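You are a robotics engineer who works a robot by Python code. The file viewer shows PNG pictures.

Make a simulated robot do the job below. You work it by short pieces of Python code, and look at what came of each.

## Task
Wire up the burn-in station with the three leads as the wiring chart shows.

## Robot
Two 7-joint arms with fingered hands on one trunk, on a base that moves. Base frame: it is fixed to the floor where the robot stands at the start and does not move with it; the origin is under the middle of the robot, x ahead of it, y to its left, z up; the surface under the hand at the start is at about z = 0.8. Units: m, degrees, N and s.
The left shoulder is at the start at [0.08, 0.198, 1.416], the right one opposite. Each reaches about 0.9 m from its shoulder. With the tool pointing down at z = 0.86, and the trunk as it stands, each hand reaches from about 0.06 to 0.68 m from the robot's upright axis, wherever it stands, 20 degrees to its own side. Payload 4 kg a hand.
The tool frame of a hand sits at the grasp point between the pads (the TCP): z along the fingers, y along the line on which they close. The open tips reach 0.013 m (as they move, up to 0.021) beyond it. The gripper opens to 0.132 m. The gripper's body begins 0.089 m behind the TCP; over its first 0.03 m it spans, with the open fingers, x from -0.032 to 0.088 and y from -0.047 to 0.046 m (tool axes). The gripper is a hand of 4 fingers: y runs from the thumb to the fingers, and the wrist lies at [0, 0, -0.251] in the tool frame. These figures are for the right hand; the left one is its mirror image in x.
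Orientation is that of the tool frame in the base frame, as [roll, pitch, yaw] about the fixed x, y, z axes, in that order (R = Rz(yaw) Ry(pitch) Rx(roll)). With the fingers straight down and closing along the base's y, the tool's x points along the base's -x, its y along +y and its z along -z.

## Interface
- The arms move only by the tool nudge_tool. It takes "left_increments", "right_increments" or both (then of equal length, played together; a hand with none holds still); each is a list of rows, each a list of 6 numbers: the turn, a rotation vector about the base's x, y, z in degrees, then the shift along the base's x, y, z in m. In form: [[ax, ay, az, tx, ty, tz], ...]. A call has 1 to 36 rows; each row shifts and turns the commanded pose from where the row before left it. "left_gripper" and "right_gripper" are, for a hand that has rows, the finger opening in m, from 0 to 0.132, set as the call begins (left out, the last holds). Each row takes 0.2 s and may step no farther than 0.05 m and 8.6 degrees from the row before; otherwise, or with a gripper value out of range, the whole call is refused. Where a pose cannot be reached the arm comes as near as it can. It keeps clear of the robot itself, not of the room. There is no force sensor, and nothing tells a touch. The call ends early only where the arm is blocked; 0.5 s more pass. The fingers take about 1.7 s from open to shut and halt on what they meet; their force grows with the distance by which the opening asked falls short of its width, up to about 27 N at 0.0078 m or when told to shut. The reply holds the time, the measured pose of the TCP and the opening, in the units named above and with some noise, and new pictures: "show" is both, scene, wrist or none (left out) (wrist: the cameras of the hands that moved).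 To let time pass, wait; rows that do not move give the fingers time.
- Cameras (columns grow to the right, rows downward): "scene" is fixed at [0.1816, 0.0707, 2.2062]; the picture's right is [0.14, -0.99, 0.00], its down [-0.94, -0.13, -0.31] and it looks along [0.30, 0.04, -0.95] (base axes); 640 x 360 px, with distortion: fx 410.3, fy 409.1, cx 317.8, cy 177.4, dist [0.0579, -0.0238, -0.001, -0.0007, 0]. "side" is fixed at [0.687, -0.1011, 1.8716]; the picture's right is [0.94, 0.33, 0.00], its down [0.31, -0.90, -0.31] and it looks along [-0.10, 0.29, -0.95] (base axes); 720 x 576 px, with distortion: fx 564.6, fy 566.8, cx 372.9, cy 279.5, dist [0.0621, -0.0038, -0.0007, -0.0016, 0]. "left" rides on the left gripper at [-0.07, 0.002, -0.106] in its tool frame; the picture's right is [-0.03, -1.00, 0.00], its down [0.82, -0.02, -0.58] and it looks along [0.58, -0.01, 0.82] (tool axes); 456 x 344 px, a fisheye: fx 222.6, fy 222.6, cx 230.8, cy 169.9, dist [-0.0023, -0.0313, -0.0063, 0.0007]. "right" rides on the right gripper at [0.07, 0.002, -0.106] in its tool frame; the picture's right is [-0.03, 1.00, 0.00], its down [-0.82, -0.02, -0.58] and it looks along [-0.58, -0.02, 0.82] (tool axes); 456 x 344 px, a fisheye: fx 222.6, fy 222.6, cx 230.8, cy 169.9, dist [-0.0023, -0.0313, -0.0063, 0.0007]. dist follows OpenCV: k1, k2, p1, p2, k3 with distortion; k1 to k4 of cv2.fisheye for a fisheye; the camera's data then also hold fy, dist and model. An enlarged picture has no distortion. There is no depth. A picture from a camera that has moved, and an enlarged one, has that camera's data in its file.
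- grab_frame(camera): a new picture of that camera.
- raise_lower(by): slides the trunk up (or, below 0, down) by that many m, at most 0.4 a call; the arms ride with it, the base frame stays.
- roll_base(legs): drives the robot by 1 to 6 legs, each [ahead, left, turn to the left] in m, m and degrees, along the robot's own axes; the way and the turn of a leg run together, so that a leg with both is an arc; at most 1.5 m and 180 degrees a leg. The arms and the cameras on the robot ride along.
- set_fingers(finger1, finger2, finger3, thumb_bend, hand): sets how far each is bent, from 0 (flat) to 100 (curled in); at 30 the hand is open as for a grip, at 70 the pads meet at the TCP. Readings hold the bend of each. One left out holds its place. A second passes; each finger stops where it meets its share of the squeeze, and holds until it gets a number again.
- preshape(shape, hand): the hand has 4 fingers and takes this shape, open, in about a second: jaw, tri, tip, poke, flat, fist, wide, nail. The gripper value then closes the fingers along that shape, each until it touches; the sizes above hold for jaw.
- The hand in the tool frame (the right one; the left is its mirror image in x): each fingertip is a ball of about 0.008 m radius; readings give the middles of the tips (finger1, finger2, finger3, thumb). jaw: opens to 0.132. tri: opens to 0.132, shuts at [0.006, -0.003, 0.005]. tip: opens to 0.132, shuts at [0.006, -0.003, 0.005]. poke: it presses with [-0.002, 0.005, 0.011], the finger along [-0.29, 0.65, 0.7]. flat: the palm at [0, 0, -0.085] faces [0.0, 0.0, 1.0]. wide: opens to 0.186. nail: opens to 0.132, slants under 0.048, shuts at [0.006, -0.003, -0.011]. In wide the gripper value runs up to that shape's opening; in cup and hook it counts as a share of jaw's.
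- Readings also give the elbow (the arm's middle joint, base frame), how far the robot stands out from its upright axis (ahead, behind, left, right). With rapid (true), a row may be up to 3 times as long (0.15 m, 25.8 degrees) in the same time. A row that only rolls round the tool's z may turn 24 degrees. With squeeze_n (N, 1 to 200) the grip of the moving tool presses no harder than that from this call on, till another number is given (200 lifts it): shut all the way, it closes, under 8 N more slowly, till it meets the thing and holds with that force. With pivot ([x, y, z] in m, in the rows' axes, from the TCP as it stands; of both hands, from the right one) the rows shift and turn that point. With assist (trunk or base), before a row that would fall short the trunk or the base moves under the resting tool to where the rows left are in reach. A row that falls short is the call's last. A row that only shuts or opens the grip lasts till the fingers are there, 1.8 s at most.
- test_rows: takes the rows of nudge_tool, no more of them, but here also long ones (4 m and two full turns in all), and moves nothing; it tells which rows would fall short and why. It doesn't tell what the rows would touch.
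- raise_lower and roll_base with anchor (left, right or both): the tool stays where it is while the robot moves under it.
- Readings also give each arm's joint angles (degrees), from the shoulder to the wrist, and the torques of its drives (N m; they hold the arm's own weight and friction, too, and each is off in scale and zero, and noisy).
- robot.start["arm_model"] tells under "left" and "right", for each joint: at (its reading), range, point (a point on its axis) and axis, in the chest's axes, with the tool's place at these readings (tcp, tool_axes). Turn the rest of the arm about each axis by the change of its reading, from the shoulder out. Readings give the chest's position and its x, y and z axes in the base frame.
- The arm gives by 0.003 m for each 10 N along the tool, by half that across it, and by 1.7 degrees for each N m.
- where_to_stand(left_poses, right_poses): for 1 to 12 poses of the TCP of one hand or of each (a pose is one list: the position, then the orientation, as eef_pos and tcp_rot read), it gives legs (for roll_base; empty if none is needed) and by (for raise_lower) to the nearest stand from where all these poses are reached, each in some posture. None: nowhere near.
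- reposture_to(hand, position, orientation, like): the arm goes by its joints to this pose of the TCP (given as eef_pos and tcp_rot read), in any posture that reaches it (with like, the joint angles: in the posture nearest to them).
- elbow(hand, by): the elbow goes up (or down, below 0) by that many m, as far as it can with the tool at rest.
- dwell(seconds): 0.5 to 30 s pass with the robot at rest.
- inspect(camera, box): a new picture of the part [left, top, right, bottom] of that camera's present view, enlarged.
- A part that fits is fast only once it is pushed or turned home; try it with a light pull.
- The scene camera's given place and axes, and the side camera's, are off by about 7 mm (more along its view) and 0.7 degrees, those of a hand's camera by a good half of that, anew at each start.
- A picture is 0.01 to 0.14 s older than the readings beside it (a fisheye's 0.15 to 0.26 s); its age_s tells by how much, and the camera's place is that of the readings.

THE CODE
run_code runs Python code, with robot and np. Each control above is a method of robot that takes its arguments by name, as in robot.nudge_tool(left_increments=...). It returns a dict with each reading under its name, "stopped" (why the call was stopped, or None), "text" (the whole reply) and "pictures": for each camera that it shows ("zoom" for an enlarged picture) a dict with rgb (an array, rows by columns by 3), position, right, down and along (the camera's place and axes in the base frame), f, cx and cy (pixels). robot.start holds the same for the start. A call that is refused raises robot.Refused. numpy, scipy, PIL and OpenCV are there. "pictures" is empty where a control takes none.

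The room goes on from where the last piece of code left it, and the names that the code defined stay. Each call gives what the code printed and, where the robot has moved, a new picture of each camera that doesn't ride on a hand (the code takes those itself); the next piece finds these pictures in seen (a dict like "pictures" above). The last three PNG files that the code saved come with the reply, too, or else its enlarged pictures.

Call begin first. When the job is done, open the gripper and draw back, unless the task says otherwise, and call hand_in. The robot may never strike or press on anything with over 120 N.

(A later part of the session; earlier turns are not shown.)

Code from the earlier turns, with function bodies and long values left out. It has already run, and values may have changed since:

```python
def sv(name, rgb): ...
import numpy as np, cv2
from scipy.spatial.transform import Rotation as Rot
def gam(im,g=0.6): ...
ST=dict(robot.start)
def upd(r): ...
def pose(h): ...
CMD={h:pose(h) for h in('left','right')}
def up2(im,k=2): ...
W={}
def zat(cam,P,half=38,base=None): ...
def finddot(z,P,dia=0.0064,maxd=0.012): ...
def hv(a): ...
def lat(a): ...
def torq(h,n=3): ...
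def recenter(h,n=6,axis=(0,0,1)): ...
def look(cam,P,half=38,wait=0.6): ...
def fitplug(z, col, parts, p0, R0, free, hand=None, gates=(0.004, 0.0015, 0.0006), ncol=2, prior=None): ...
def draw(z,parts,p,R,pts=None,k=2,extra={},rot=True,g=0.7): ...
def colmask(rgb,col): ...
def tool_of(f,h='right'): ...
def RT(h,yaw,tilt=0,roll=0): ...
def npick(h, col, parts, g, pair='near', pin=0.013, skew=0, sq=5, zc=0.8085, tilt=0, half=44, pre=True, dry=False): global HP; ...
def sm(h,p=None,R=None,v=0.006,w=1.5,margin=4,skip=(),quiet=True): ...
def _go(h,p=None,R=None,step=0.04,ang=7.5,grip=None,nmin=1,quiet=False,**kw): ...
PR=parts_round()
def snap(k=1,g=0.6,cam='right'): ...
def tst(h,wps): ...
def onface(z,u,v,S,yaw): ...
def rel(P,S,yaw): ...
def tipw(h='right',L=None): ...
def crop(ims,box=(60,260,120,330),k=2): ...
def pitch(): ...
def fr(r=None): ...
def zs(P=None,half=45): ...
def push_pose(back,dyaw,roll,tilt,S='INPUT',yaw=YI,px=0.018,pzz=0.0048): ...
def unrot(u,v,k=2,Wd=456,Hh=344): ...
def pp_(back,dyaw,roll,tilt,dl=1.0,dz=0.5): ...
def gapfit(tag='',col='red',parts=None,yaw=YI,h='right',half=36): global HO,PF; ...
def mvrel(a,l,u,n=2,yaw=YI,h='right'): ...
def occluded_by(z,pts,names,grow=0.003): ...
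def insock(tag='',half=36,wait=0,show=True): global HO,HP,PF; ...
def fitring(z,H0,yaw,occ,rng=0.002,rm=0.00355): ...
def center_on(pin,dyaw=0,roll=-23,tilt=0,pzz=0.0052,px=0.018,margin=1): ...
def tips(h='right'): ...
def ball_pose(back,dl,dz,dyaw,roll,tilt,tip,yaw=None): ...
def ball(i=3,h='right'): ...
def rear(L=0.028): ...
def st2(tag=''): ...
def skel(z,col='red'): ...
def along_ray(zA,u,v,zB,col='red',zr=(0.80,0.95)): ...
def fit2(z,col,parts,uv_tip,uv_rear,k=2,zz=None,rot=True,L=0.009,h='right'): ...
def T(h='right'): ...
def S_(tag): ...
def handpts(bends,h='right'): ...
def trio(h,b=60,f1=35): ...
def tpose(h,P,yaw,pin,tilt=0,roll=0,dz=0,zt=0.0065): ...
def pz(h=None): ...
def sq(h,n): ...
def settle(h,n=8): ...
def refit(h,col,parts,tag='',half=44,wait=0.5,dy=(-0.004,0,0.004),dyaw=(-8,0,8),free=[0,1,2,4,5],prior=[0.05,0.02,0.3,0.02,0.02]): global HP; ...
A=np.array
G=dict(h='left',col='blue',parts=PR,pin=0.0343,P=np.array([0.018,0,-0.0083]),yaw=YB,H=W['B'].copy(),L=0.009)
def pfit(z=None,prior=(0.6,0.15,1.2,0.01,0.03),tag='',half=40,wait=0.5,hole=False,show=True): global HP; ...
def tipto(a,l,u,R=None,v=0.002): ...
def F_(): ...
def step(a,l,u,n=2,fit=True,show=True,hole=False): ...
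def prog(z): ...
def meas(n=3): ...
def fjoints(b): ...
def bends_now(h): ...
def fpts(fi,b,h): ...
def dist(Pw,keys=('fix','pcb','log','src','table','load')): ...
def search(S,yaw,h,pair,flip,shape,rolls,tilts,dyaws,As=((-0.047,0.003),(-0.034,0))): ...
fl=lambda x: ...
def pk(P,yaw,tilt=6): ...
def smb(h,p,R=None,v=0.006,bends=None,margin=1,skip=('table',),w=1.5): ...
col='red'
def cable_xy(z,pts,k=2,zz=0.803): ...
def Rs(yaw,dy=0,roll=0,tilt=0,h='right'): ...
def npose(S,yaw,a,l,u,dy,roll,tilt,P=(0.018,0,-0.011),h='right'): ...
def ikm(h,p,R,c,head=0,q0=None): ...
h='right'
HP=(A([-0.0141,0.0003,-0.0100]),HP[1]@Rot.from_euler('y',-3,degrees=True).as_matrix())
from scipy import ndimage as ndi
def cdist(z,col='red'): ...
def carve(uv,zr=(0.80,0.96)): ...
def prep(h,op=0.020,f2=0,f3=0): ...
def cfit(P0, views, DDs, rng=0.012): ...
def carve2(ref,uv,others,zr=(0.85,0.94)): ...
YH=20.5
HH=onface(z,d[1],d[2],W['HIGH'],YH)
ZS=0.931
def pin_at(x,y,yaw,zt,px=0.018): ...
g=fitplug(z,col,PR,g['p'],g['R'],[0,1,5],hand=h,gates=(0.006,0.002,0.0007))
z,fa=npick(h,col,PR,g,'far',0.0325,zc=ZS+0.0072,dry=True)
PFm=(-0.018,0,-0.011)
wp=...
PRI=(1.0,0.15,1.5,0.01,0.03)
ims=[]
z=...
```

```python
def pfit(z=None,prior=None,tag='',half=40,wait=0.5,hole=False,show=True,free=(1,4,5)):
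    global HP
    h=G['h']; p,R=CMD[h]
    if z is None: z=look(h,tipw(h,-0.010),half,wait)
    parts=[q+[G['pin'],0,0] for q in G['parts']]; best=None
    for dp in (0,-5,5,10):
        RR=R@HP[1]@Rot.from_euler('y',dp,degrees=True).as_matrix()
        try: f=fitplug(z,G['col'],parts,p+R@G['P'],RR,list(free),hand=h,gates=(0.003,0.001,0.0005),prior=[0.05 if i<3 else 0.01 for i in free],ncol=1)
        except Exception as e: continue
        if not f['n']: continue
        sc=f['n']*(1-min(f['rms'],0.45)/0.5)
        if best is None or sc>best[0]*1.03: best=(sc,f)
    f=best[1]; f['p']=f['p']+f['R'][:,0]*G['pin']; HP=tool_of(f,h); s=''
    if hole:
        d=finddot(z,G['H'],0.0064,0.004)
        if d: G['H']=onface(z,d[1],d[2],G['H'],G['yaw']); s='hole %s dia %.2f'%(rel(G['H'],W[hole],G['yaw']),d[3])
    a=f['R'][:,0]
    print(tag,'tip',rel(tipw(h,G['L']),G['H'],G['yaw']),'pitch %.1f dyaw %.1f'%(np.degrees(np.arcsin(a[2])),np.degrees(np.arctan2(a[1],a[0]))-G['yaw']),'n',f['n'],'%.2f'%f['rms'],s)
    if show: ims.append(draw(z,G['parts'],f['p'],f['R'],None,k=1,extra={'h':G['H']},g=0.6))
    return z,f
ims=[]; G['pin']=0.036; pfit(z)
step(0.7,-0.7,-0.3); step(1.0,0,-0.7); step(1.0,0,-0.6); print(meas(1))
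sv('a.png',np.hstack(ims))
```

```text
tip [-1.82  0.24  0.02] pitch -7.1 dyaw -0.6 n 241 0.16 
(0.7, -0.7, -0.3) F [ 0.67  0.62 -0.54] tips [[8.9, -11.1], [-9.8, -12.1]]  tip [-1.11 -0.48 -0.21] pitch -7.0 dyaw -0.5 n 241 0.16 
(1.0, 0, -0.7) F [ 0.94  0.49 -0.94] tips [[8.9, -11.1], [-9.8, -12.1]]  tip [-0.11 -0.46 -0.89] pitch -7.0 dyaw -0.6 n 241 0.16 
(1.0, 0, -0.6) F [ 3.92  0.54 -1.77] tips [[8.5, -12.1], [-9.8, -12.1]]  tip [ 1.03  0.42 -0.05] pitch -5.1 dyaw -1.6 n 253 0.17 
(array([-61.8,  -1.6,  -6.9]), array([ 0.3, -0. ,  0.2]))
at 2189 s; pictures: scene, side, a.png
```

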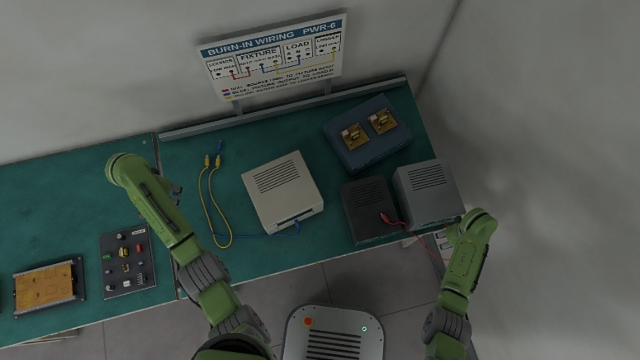

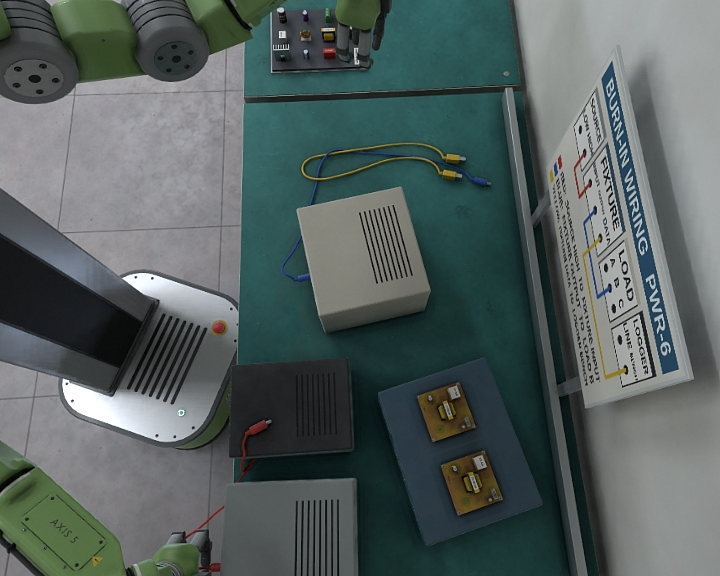

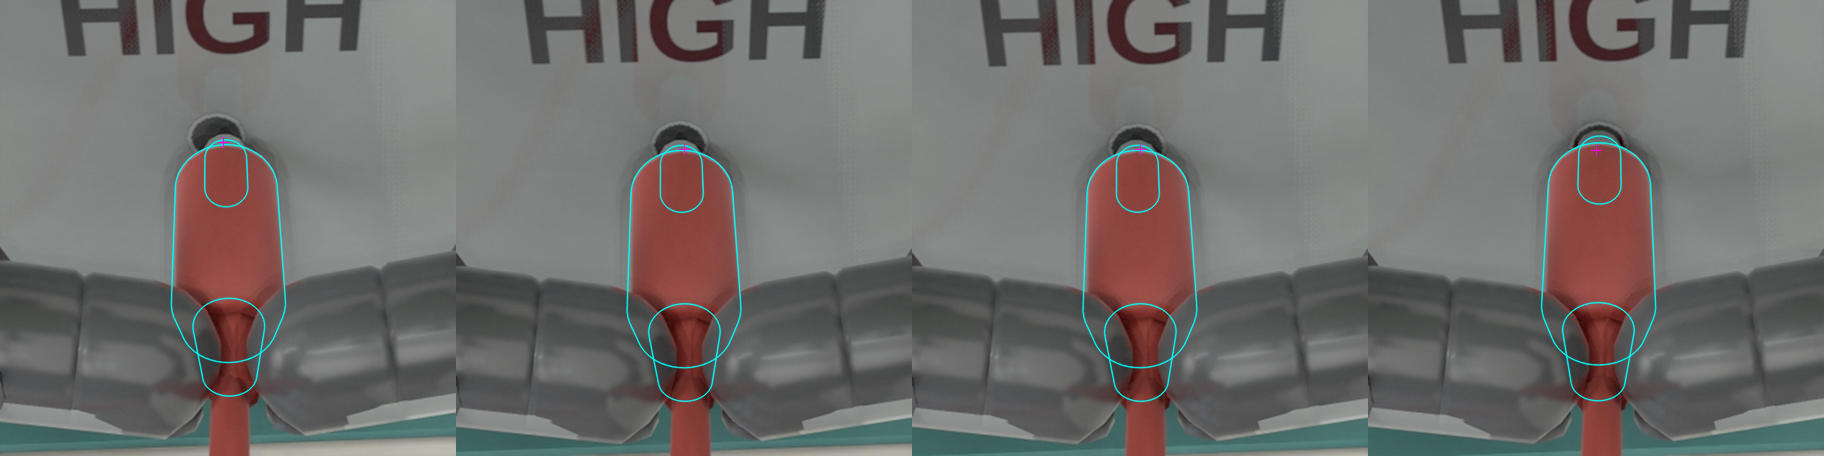

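```python
def prog(z):
    a=cv2.GaussianBlur(np.asarray(z['rgb']).astype(np.float32),(0,0),0.7)[::-1,::-1]; m=colmask(z['rgb'],G['col'])[::-1,::-1]>1
    lab,n=ndi.label(m); k=np.argmax(np.bincount(lab.ravel())[1:])+1; yy,xx=np.nonzero(lab==k); y0=yy.min(); xc=int(xx[yy<y0+12].mean())
    gcol=a[:y0-22,max(0,xc-70):xc+70,1].mean(1); d=np.abs(np.diff(gcol)); yl=int(np.where(d>0.6*d.max())[0].max())
    return int(y0-yl),int(xc)
def push(steps,fmax,lim=24,show=3):
    h=G['h']; far=G['P'][0]*(1 if h=='left' else -1)>0
    for i,s in enumerate(steps):
        z,f=step(*s,show=(i%show==show-1)); print('     meas',rel(pose(h)[0],G['H'],G['yaw']),'prog',prog(z))
        t=T(h); t=t[1:3] if far else t[::3]
        if F_()[0]>fmax or t[0][1]-t[1][1]>lim or t[0][1]-t[1][1]<14.5: break
    ims.append(draw(z,G['parts'],f['p'],f['R'],None,k=1,g=0.6)); return z,f
ims=[]
push([(0.5,0.5,-1.2),(0.8,0.3,-1.0),(1.2,0,-0.5),(1.2,0,0),(1.2,0,0),(1.2,0,0),(1.2,0,0),(1.2,0,0)],19)
sv('a.png',np.hstack(ims[-3:]))
```

```text
(0.5, 0.5, -1.2) F [ 4.52  0.95 -2.27] tips [[8.3, -12.1], [-10.1, -12.5]]  tip [ 1.55  0.73 -1.02] pitch -4.8 dyaw -1.4 n 256 0.17 
     meas [-60.27  -0.64  -7.22] prog (74, 225)
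(0.8, 0.3, -1.0) F [ 4.77  1.02 -2.41] tips [[9.2, -11.5], [-10.1, -12.5]]  tip [ 2.44  0.31 -1.07] pitch -3.6 dyaw -0.5 n 264 0.18 
     meas [-60.48  -0.08  -9.22] prog (76, 224)
(1.2, 0, -0.5) F [ 5.53  1.37 -2.95] tips [[9.2, -11.5], [-10.4, -11.2]]  tip [ 3.61  0.52 -1.96] pitch -4.1 dyaw -0.7 n 263 0.20 
     meas [-58.83  -0.21 -11.12] prog (77, 225)
(1.2, 0, 0) F [ 5.66  1.45 -2.77] tips [[9.2, -11.5], [-10.4, -11.2]]  tip [ 4.81  0.52 -1.98] pitch -4.1 dyaw -0.7 n 263 0.19 
     meas [-58.83  -0.21 -11.12] prog (77, 225)
(1.2, 0, 0) F [ 5.68  1.1  -2.4 ] tips [[9.2, -11.5], [-10.4, -11.2]]  tip [ 5.89  0.63 -3.28] pitch -5.8 dyaw -0.9 n 255 0.21 
     meas [-58.33   0.73  -9.82] prog (76, 225)
(1.2, 0, 0) F [ 8.7   1.54 -3.64] tips [[9.2, -11.5], [-10.4, -11.2]]  tip [ 7.07  0.54 -3.46] pitch -6.0 dyaw -0.7 n 233 0.19 
     meas [-57.11   1.18 -10.62] prog (76, 229)
(1.2, 0, 0) F [12.42  2.2  -4.95] tips [[9.2, -11.5], [-10.4, -11.2]]  tip [ 8.32  0.48 -3.04] pitch -5.5 dyaw -0.6 n 237 0.18 
     meas [-56.7    1.23 -11.12] prog (77, 228)
(1.2, 0, 0) F [16.83  3.48 -6.68] tips [[8.7, -11.3], [-10.4, -11.2]]  tip [ 9.54  0.33 -2.86] pitch -5.3 dyaw -0.6 n 238 0.19 
     meas [-56.8    0.34 -11.22] prog (77, 226)
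at 2198 s; pictures: scene, side, a.png
```

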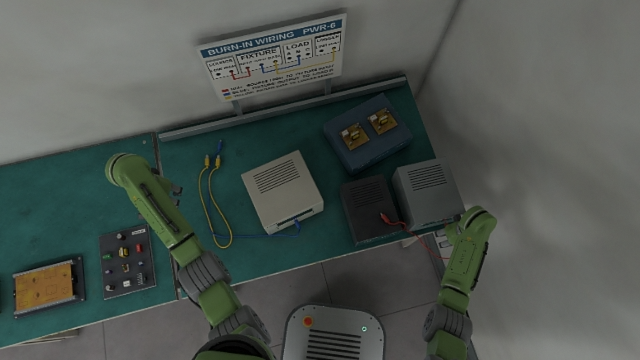

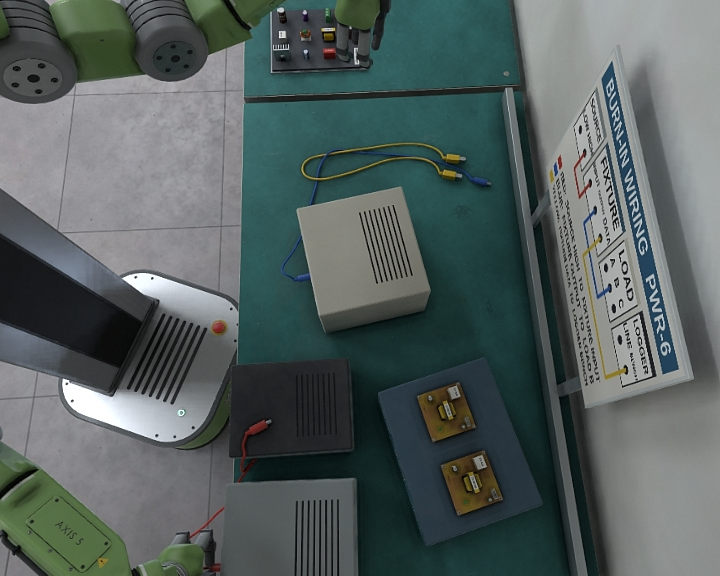

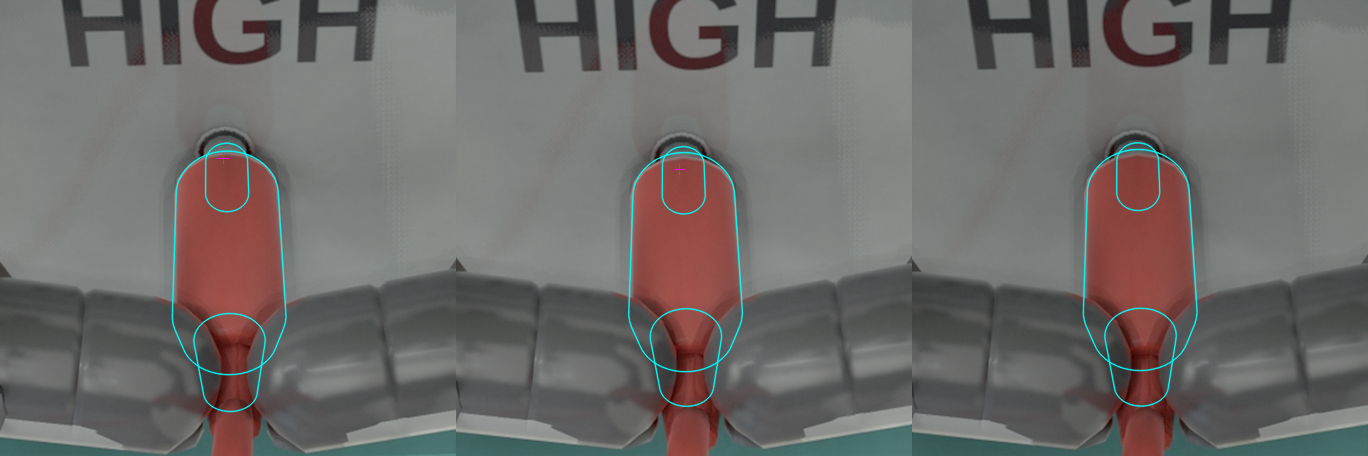

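```python
import inspect as _i
def out(ims,name='o',maxw=1600):
    from PIL import Image
    H=max(i.shape[0] for i in ims); row=[np.pad(i,((0,H-i.shape[0]),(0,4),(0,0))) for i in ims]
    rows=[];cur=[];w=0
    for r in row:
        if w+r.shape[1]>maxw and cur: rows.append(np.hstack(cur));cur=[];w=0
        cur.append(r);w+=r.shape[1]
    rows.append(np.hstack(cur)); Wd=max(r.shape[1] for r in rows)
    Image.fromarray(np.vstack([np.pad(r,((0,4),(0,Wd-r.shape[1]),(0,0))) for r in rows]).astype(np.uint8)).save(name+'.png')
ims=[]
print(meas(2),F_(),T(h))
z=look(h,tipw(h,-0.010),40,0.5); print(prog(z))
ims.append(gam(z['rgb'],0.6)[::-1,::-1])
ims.append(snap(1))
ims.append(gam(zat('side',G['H'],40)['rgb'],0.7))
ims.append(gam(zat('scene',G['H'],30)['rgb'],0.7))
out(ims)
```

```text
(array([-56.8,   0.3, -11.2]), array([ 0.4, -0.1,  0.4])) [16.62  3.14 -6.57] [[17.8, 7.4, -11.1], [-18.0, 8.7, -11.3], [-18.4, -10.4, -11.2], [18.8, -9.2, -10.2]]
(77, 226)
at 2200 s; pictures: scene, side, o.png
```

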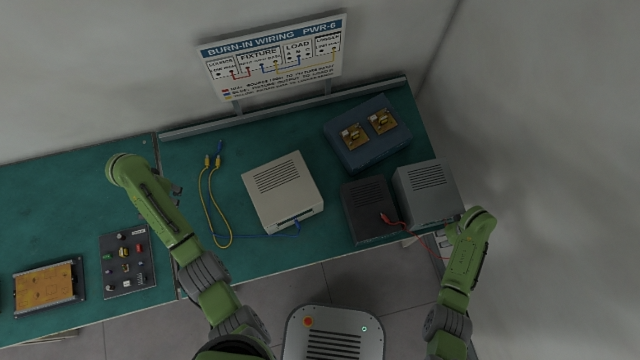

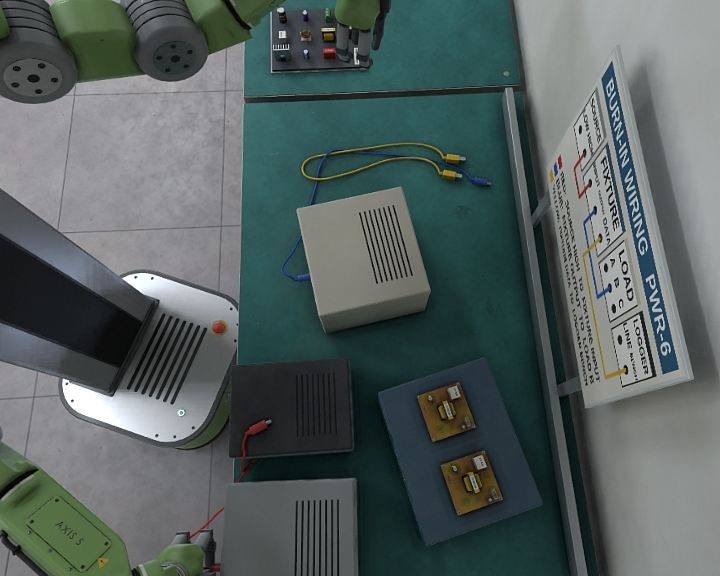

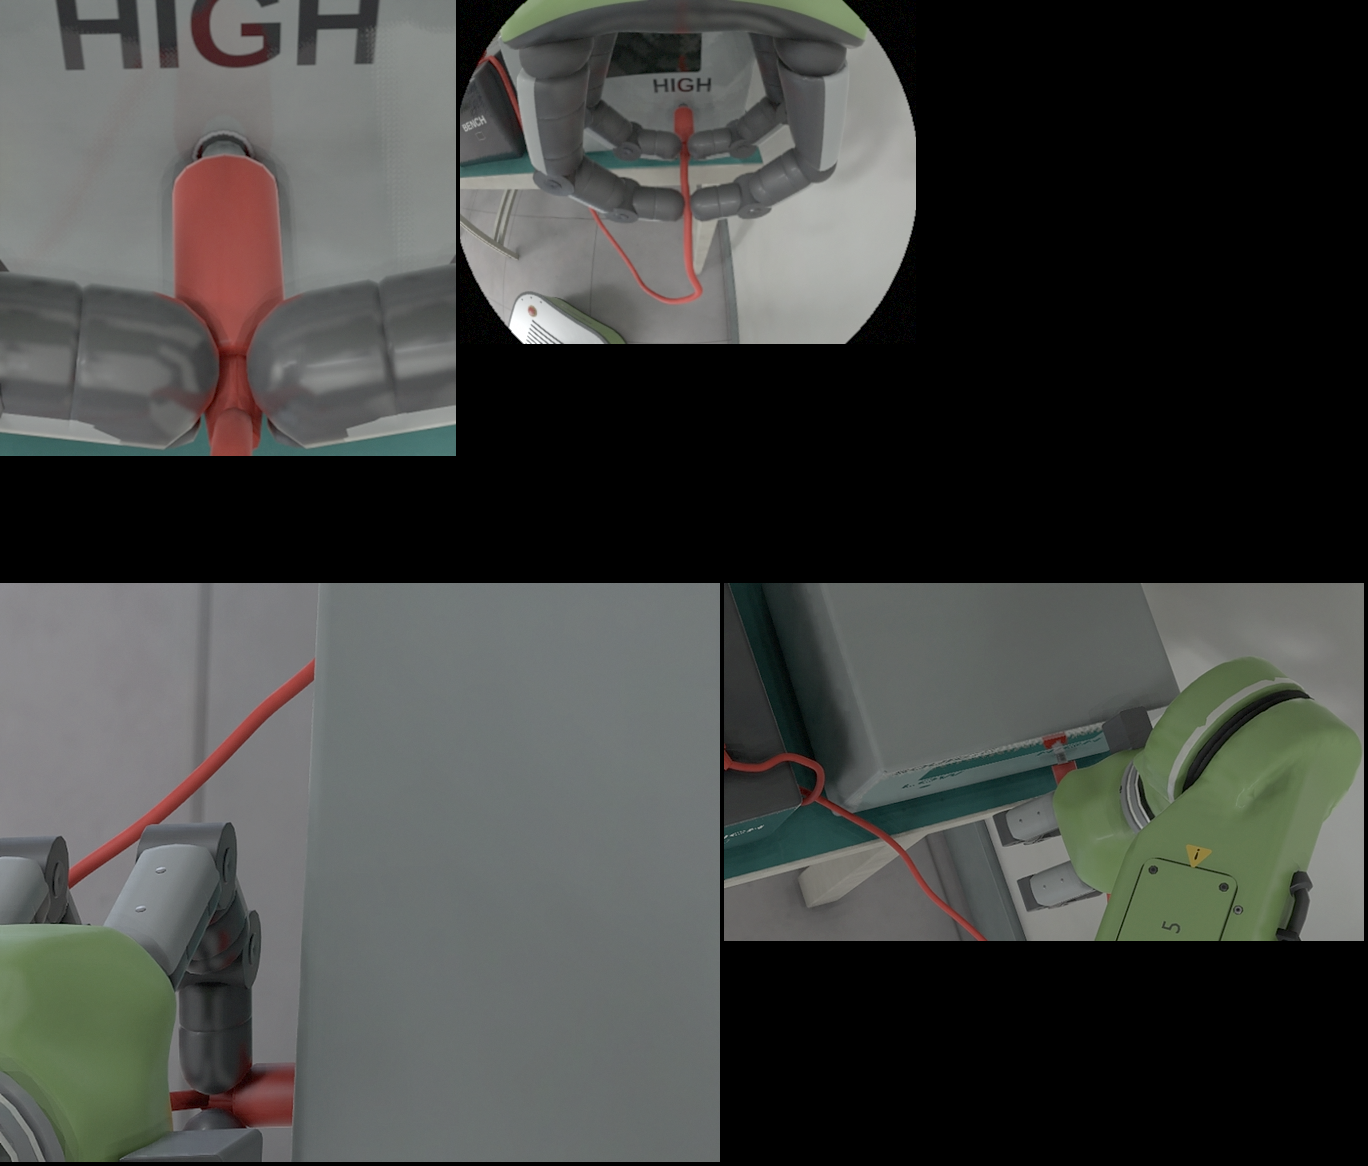

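```python
ims=[]
z,f=push([(1,0,0.3),(1,0,0.3),(1,0,0)],24)
out(ims)
```

```text
(1, 0, 0.3) F [18.72  3.45 -6.74] tips [[8.7, -11.3], [-10.4, -11.2]]  tip [10.52  0.25 -2.78] pitch -5.5 dyaw -0.8 n 247 0.21 
     meas [-56.55   0.54 -11.22] prog (77, 223)
(1, 0, 0.3) F [18.05  2.6  -5.15] tips [[8.7, -11.3], [-10.4, -11.2]]  tip [11.55  0.47 -2.04] pitch -5.0 dyaw -0.9 n 241 0.20 
     meas [-56.32   0.2  -10.92] prog (77, 233)
(1, 0, 0) F [23.09  4.3  -9.35] tips [[8.7, -11.3], [-10.4, -11.2]]  tip [12.57  0.28 -1.89] pitch -4.8 dyaw -0.8 n 242 0.20 
     meas [-55.66  -0.41 -11.42] prog (77, 227)
at 2203 s; pictures: scene, side, o.png
```

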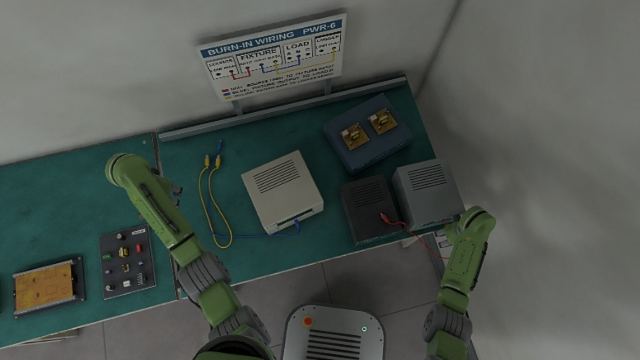

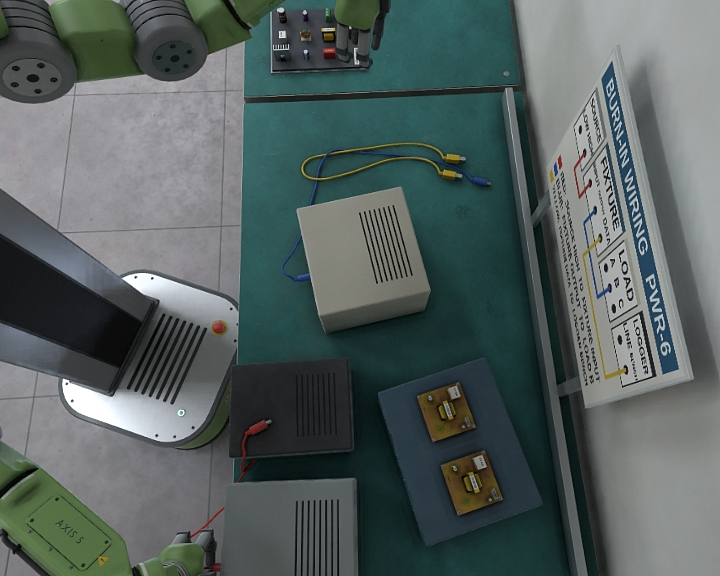

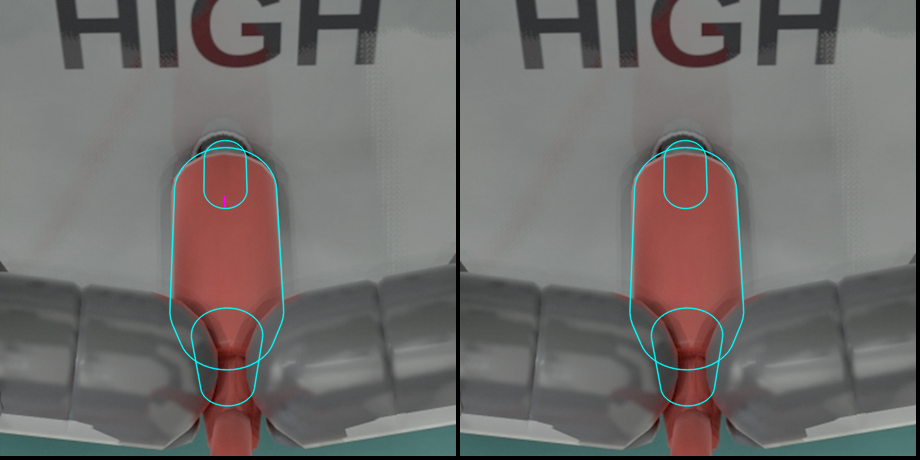

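```python
ims=[]
print('cmd',rel(CMD[h][0],G['H'],G['yaw']),'meas',meas(3),F_())
print(Rot.from_matrix(CMD[h][1]).as_euler('xyz',degrees=True), ST['right_joint angles'])
zs=[look(h,tipw(h,-0.010),38,0.5) for i in range(4)]
a=np.mean([np.asarray(q['rgb']).astype(float) for q in zs],0)[::-1,::-1]
c=a[90:200,160:290]; c=(c-c.min())/(np.percentile(c,99.5)-c.min())*255
ims.append(up2(np.clip(c,0,255).astype(np.uint8),6))
out(ims)
```

```text
cmd [-50.27  -0.1   -7.14] meas (array([-55.6,  -0.4, -11.6]), array([ 0.2, -0.2,  0.1])) [23.17  4.54 -9.38]
[ 180.     0.  -159.5] [17.9, 0.0, 31.7, 55.2, 146.6, 105.4, 18.2]
at 2207 s; pictures: scene, side, o.png
```

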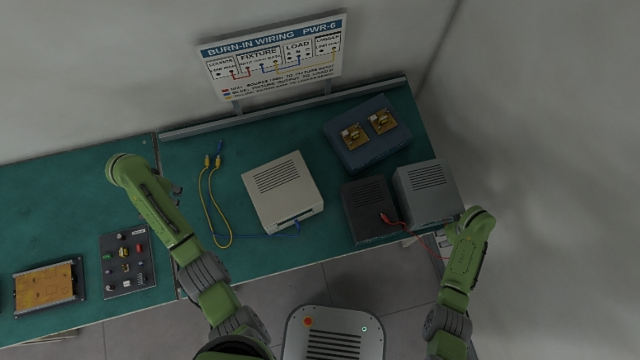

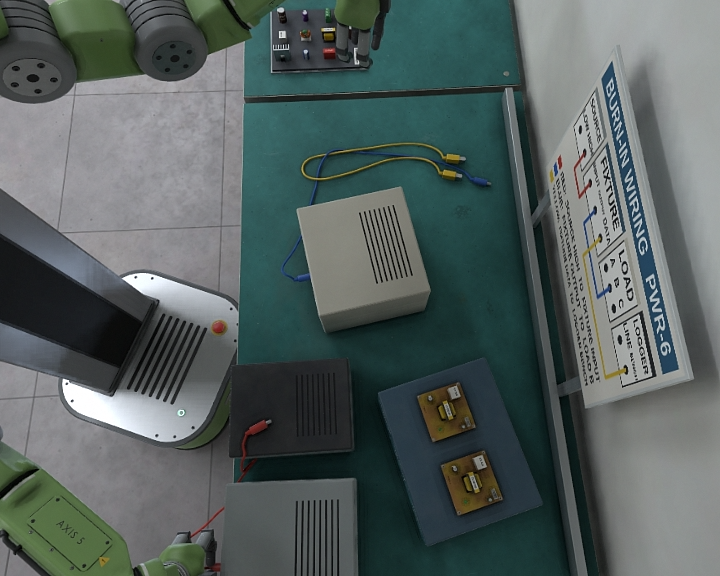

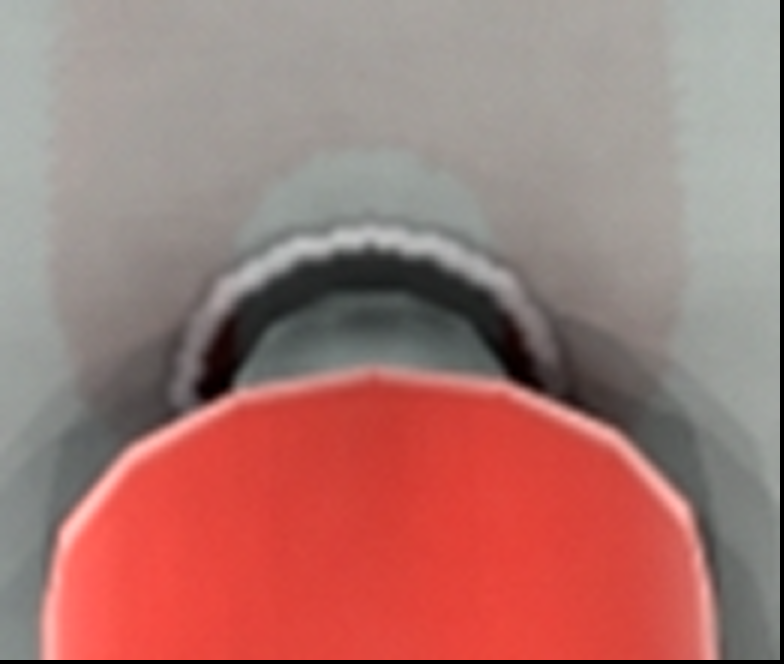

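```python
ims=[]
def st2(a,l,u,show=True):
    h=G['h']; p,R=CMD[h]; _go(h,p+(hv(G['yaw'])*a+lat(G['yaw'])*l+np.array([0,0,u]))*0.001,R,quiet=True,nmin=2); upd(robot.dwell(seconds=0.5))
    m=meas(2)[0]; z=look(h,tipw(h,-0.014),44,0)
    t=T(h)[1:3] if G['P'][0]*(1 if h=='left' else -1)>0 else T(h)[::3]
    try: pg=prog(z)
    except Exception as e: pg=None
    print((a,l,u),'F',F_(),'meas',m,'tips',[q[1:] for q in t],'prog',pg)
    if show: ims.append(gam(z['rgb'],0.6)[::-1,::-1])
    return z
for s in [(0,0,0),(-1.5,0,0.3),(0,0,1),(0,0,1)]: z=st2(*s)
out(ims,maxw=1900)
```

```text
(0, 0, 0) F [22.98  4.42 -9.24] meas [-54.6   0.1 -12. ] tips [[8.7, -11.3], [-10.4, -11.2]] prog (71, 226)
(-1.5, 0, 0.3) F [20.    3.98 -7.37] meas [-55.1   0.  -11.4] tips [[8.7, -11.3], [-10.4, -11.2]] prog (71, 224)
(0, 0, 1) F [16.51  2.82 -6.71] meas [-55.2  -0.1  -9.3] tips [[8.7, -11.3], [-10.4, -11.2]] prog (67, 225)
(0, 0, 1) F [15.91  2.98 -6.18] meas [-55.2  -0.   -9.2] tips [[8.7, -11.3], [-10.4, -11.2]] prog (66, 224)
at 2215 s; pictures: scene, side, o.png
```

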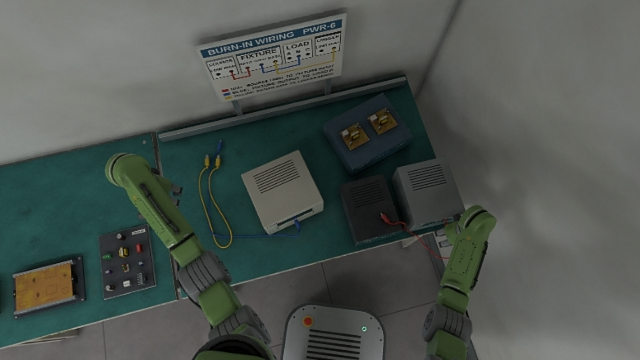

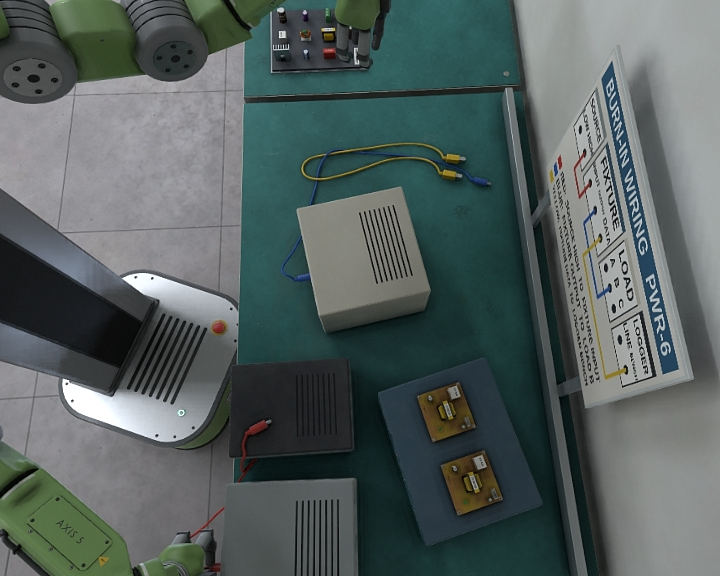

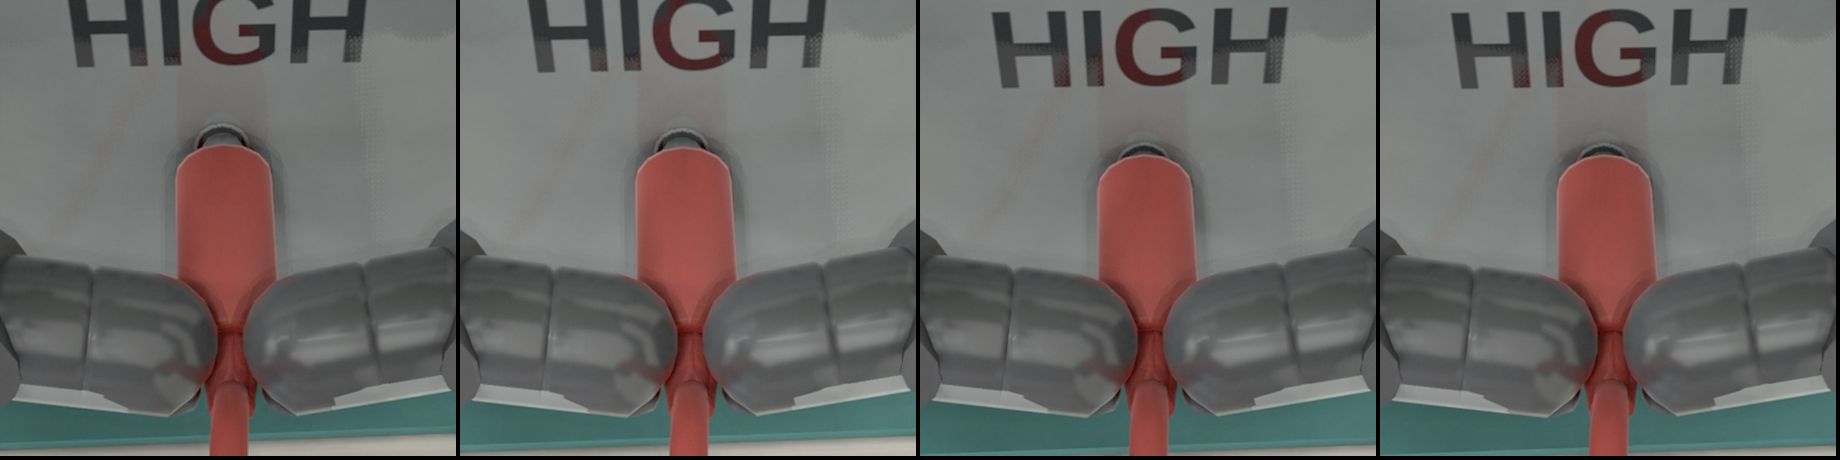

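```python
ims=[]
for s in [(0,0,1),(1,0,0.8),(1,0,0.8),(1,0,0.6)]:
    z=st2(*s)
    if F_()[0]>25: break
out(ims,maxw=1900)
```

```text
(0, 0, 1) F [15.2   2.87 -5.59] meas [-54.1   0.2  -9.2] tips [[8.7, -11.3], [-10.4, -11.2]] prog (63, 224)
(1, 0, 0.8) F [18.7   3.06 -6.75] meas [-55.    0.7  -6.4] tips [[8.7, -11.3], [-10.4, -11.2]] prog (57, 224)
(1, 0, 0.8) F [13.26  2.28 -5.25] meas [-51.2   0.1  -4.3] tips [[8.7, -11.3], [-10.4, -11.2]] prog (139, 224)
(1, 0, 0.6) F [15.47  3.41 -6.15] meas [-51.4  -1.   -4.1] tips [[8.7, -11.3], [-10.4, -11.2]] prog (137, 222)
at 2223 s; pictures: scene, side, o.png
```

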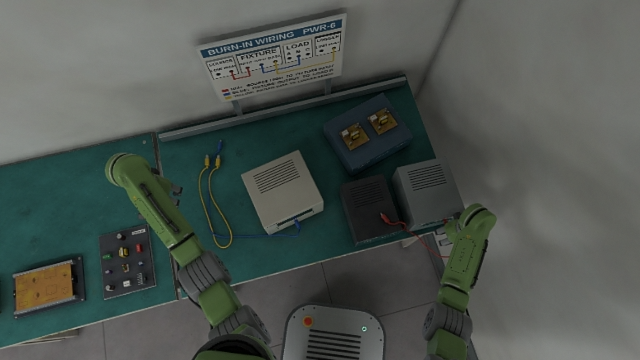

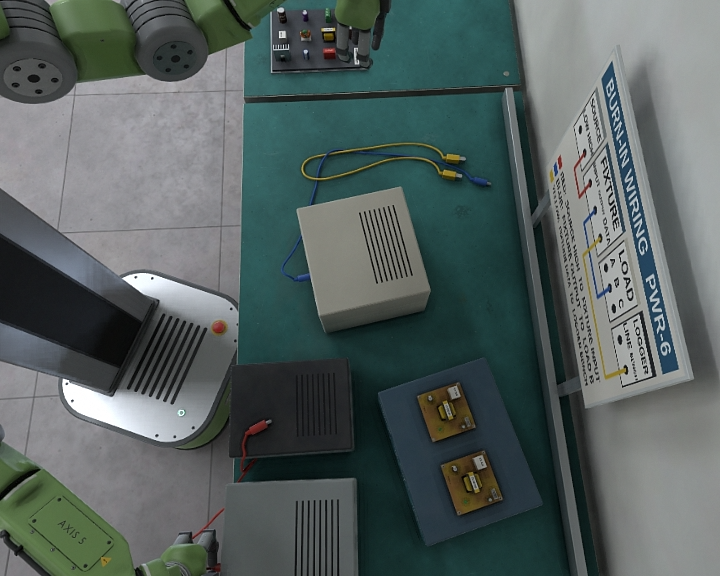

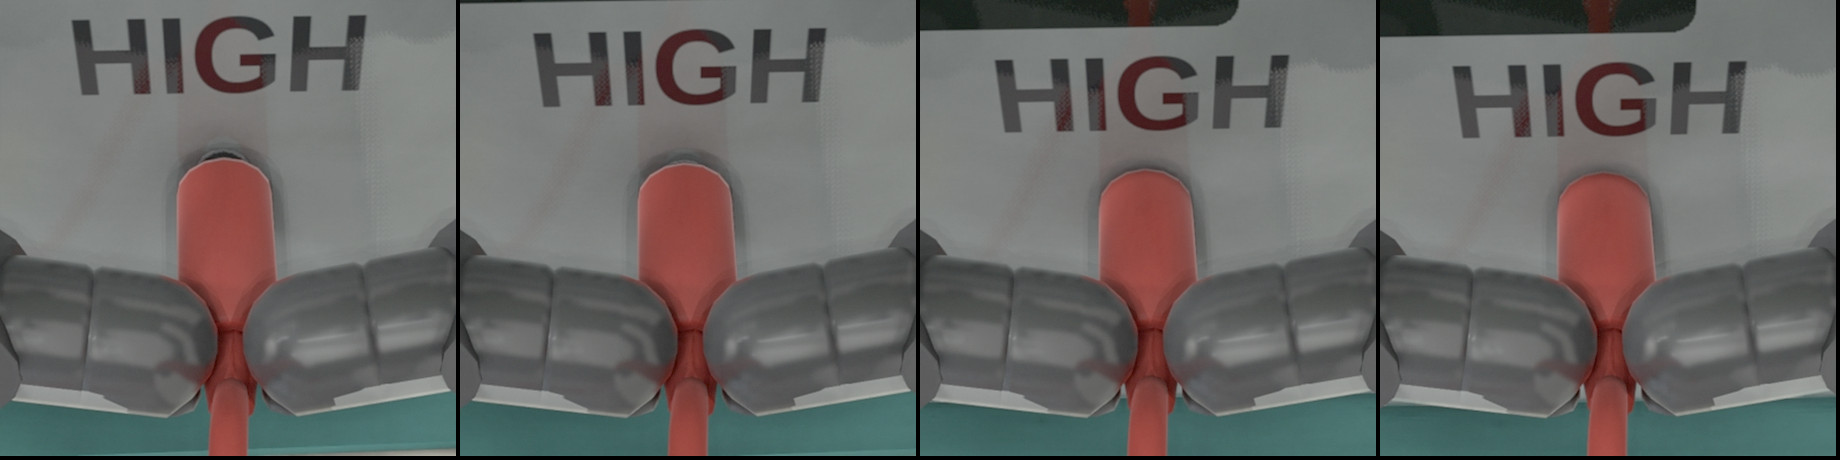

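```python
ims=[]
for s in [(1,0,-0.3),(1,0,0),(1,0,0),(1,0,0),(1,0,0.3)]:
    z=st2(*s)
    if F_()[0]>24: break
ims=ims[-4:]
ims.append(gam(zat('scene',G['H'],24)['rgb'],0.7))
out(ims,maxw=1900)
```

```text
(1, 0, -0.3) F [16.62  3.28 -6.53] meas [-51.1   0.1  -4.8] tips [[8.7, -11.3], [-10.4, -11.2]] prog (137, 222)
(1, 0, 0) F [20.9   4.17 -9.03] meas [-50.2  -0.1  -6.2] tips [[8.7, -11.3], [-10.4, -11.2]] prog (140, 222)
(1, 0, 0) F [23.86  2.94 -9.33] meas [-50.2  -0.3  -6.2] tips [[8.7, -11.3], [-10.4, -11.2]] prog (140, 223)
(1, 0, 0) F [ 27.05   2.8  -10.71] meas [-50.2  -0.4  -6.2] tips [[8.7, -11.3], [-10.4, -11.2]] prog (140, 224)
at 2231 s; pictures: scene, side, o.png
```

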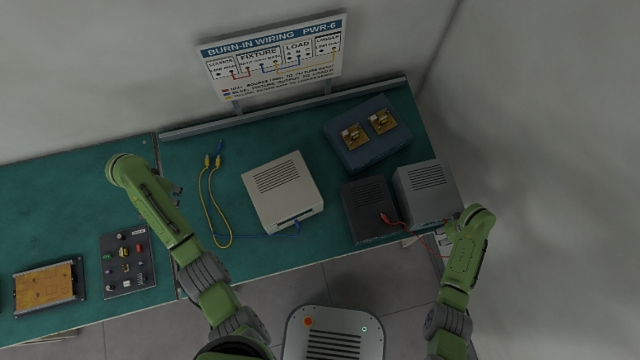

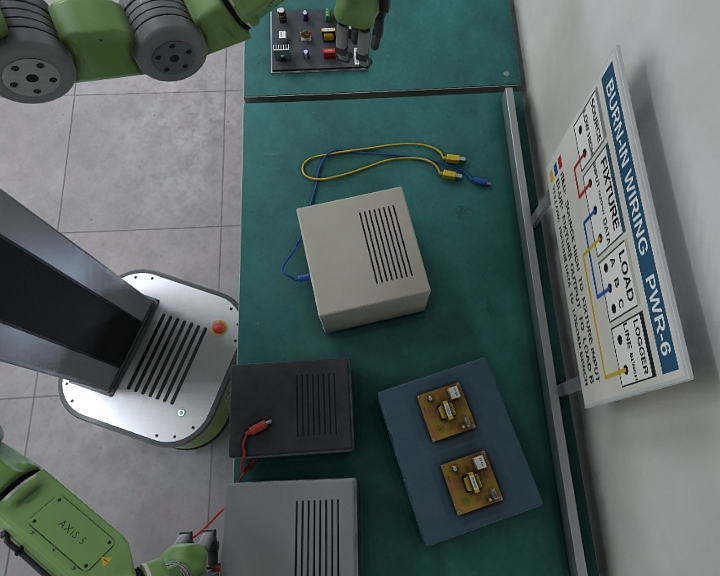

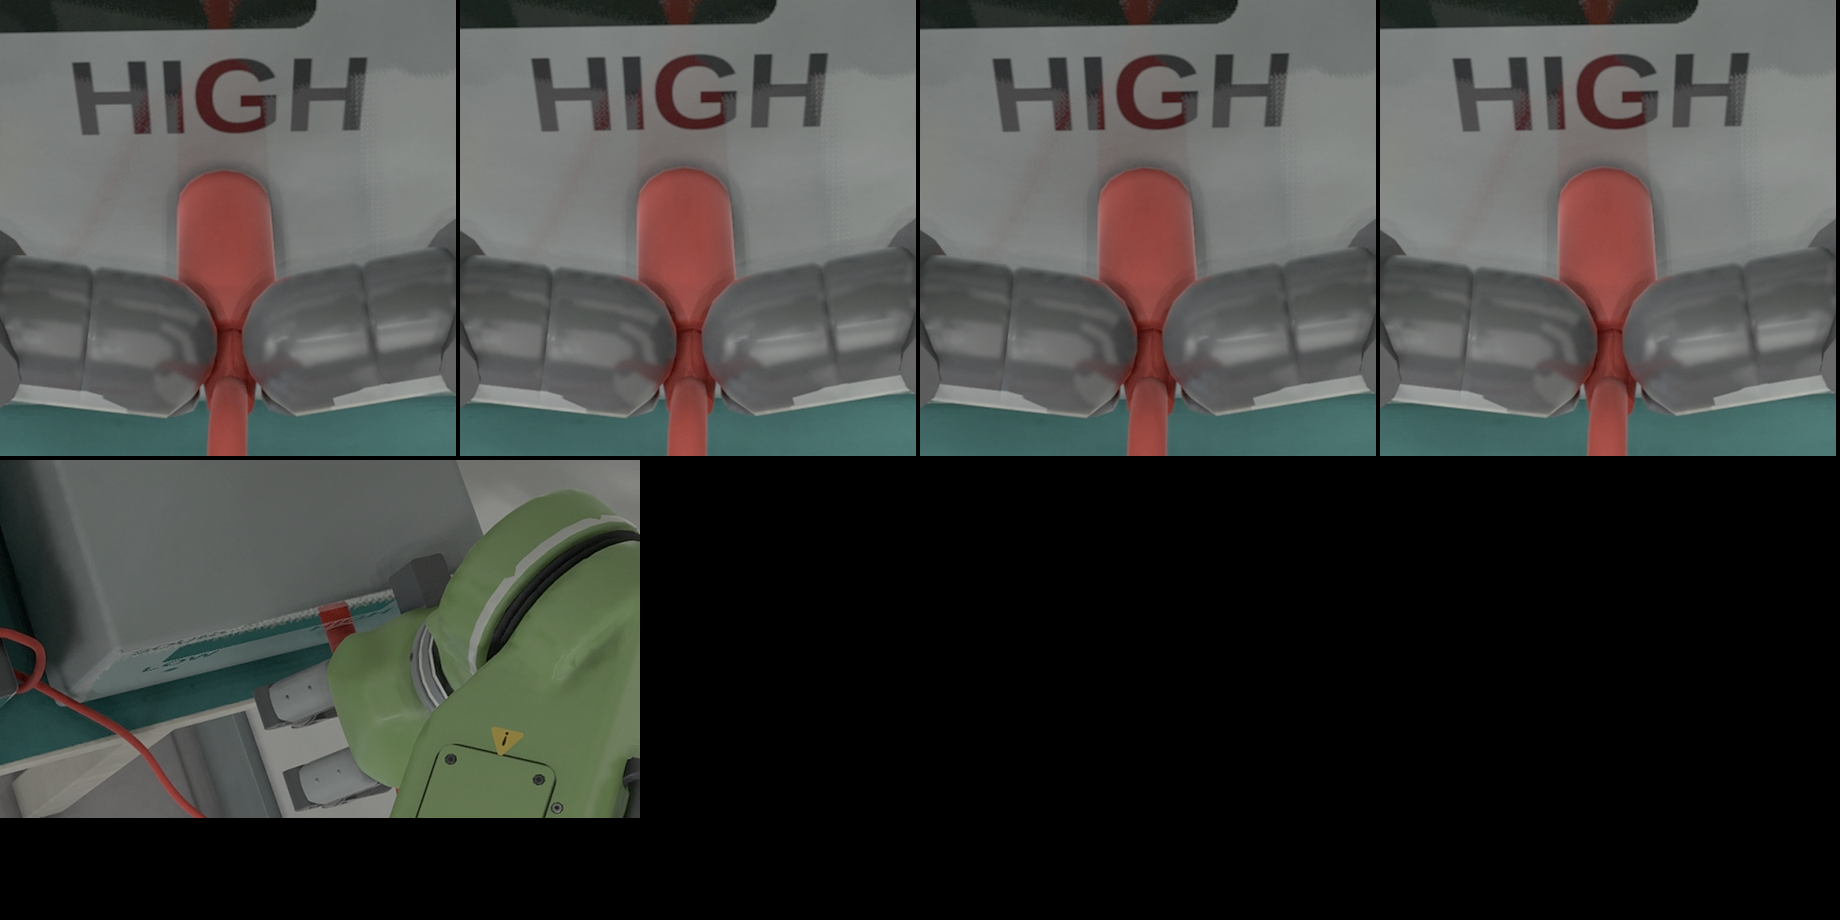

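```python
ims=[]
c=rel(CMD[h][0],G['H'],G['yaw']); print(c)
d=A([-50.5,0,-6.5])-c
for k in range(2): z=st2(*(d/2),show=(k==1))
for s in [(-1,0,-0.5),(-1,0,-0.5)]:
    z=st2(*s)
    if F_()[0]<-3: break
ims.append(gam(zat('scene',G['H'],24)['rgb'],0.7))
out(ims,maxw=1900)
```

```text
[-44.77  -0.1   -1.94]
(np.float64(-2.8649999999999984), np.float64(0.05), np.float64(-2.2800000000000002)) F [21.92  2.39 -9.6 ] meas [-50.2  -0.4  -6.4] tips [[8.7, -11.3], [-10.4, -11.2]] prog (140, 224)
(np.float64(-2.8649999999999984), np.float64(0.05), np.float64(-2.2800000000000002)) F [ 9.18  1.14 -5.49] meas [-51.3  -0.4  -7.3] tips [[8.2, -12.3], [-10.4, -11.2]] prog (144, 224)
(-1, 0, -0.5) F [ 5.64  0.67 -4.38] meas [-51.1   0.2  -8.5] tips [[8.2, -12.3], [-10.4, -11.2]] prog (146, 224)
(-1, 0, -0.5) F [-1.06 -0.2  -1.55] meas [-51.3  -0.8  -8.8] tips [[8.2, -12.3], [-10.4, -11.2]] prog (41, 227)
at 2240 s; pictures: scene, side, o.png
```

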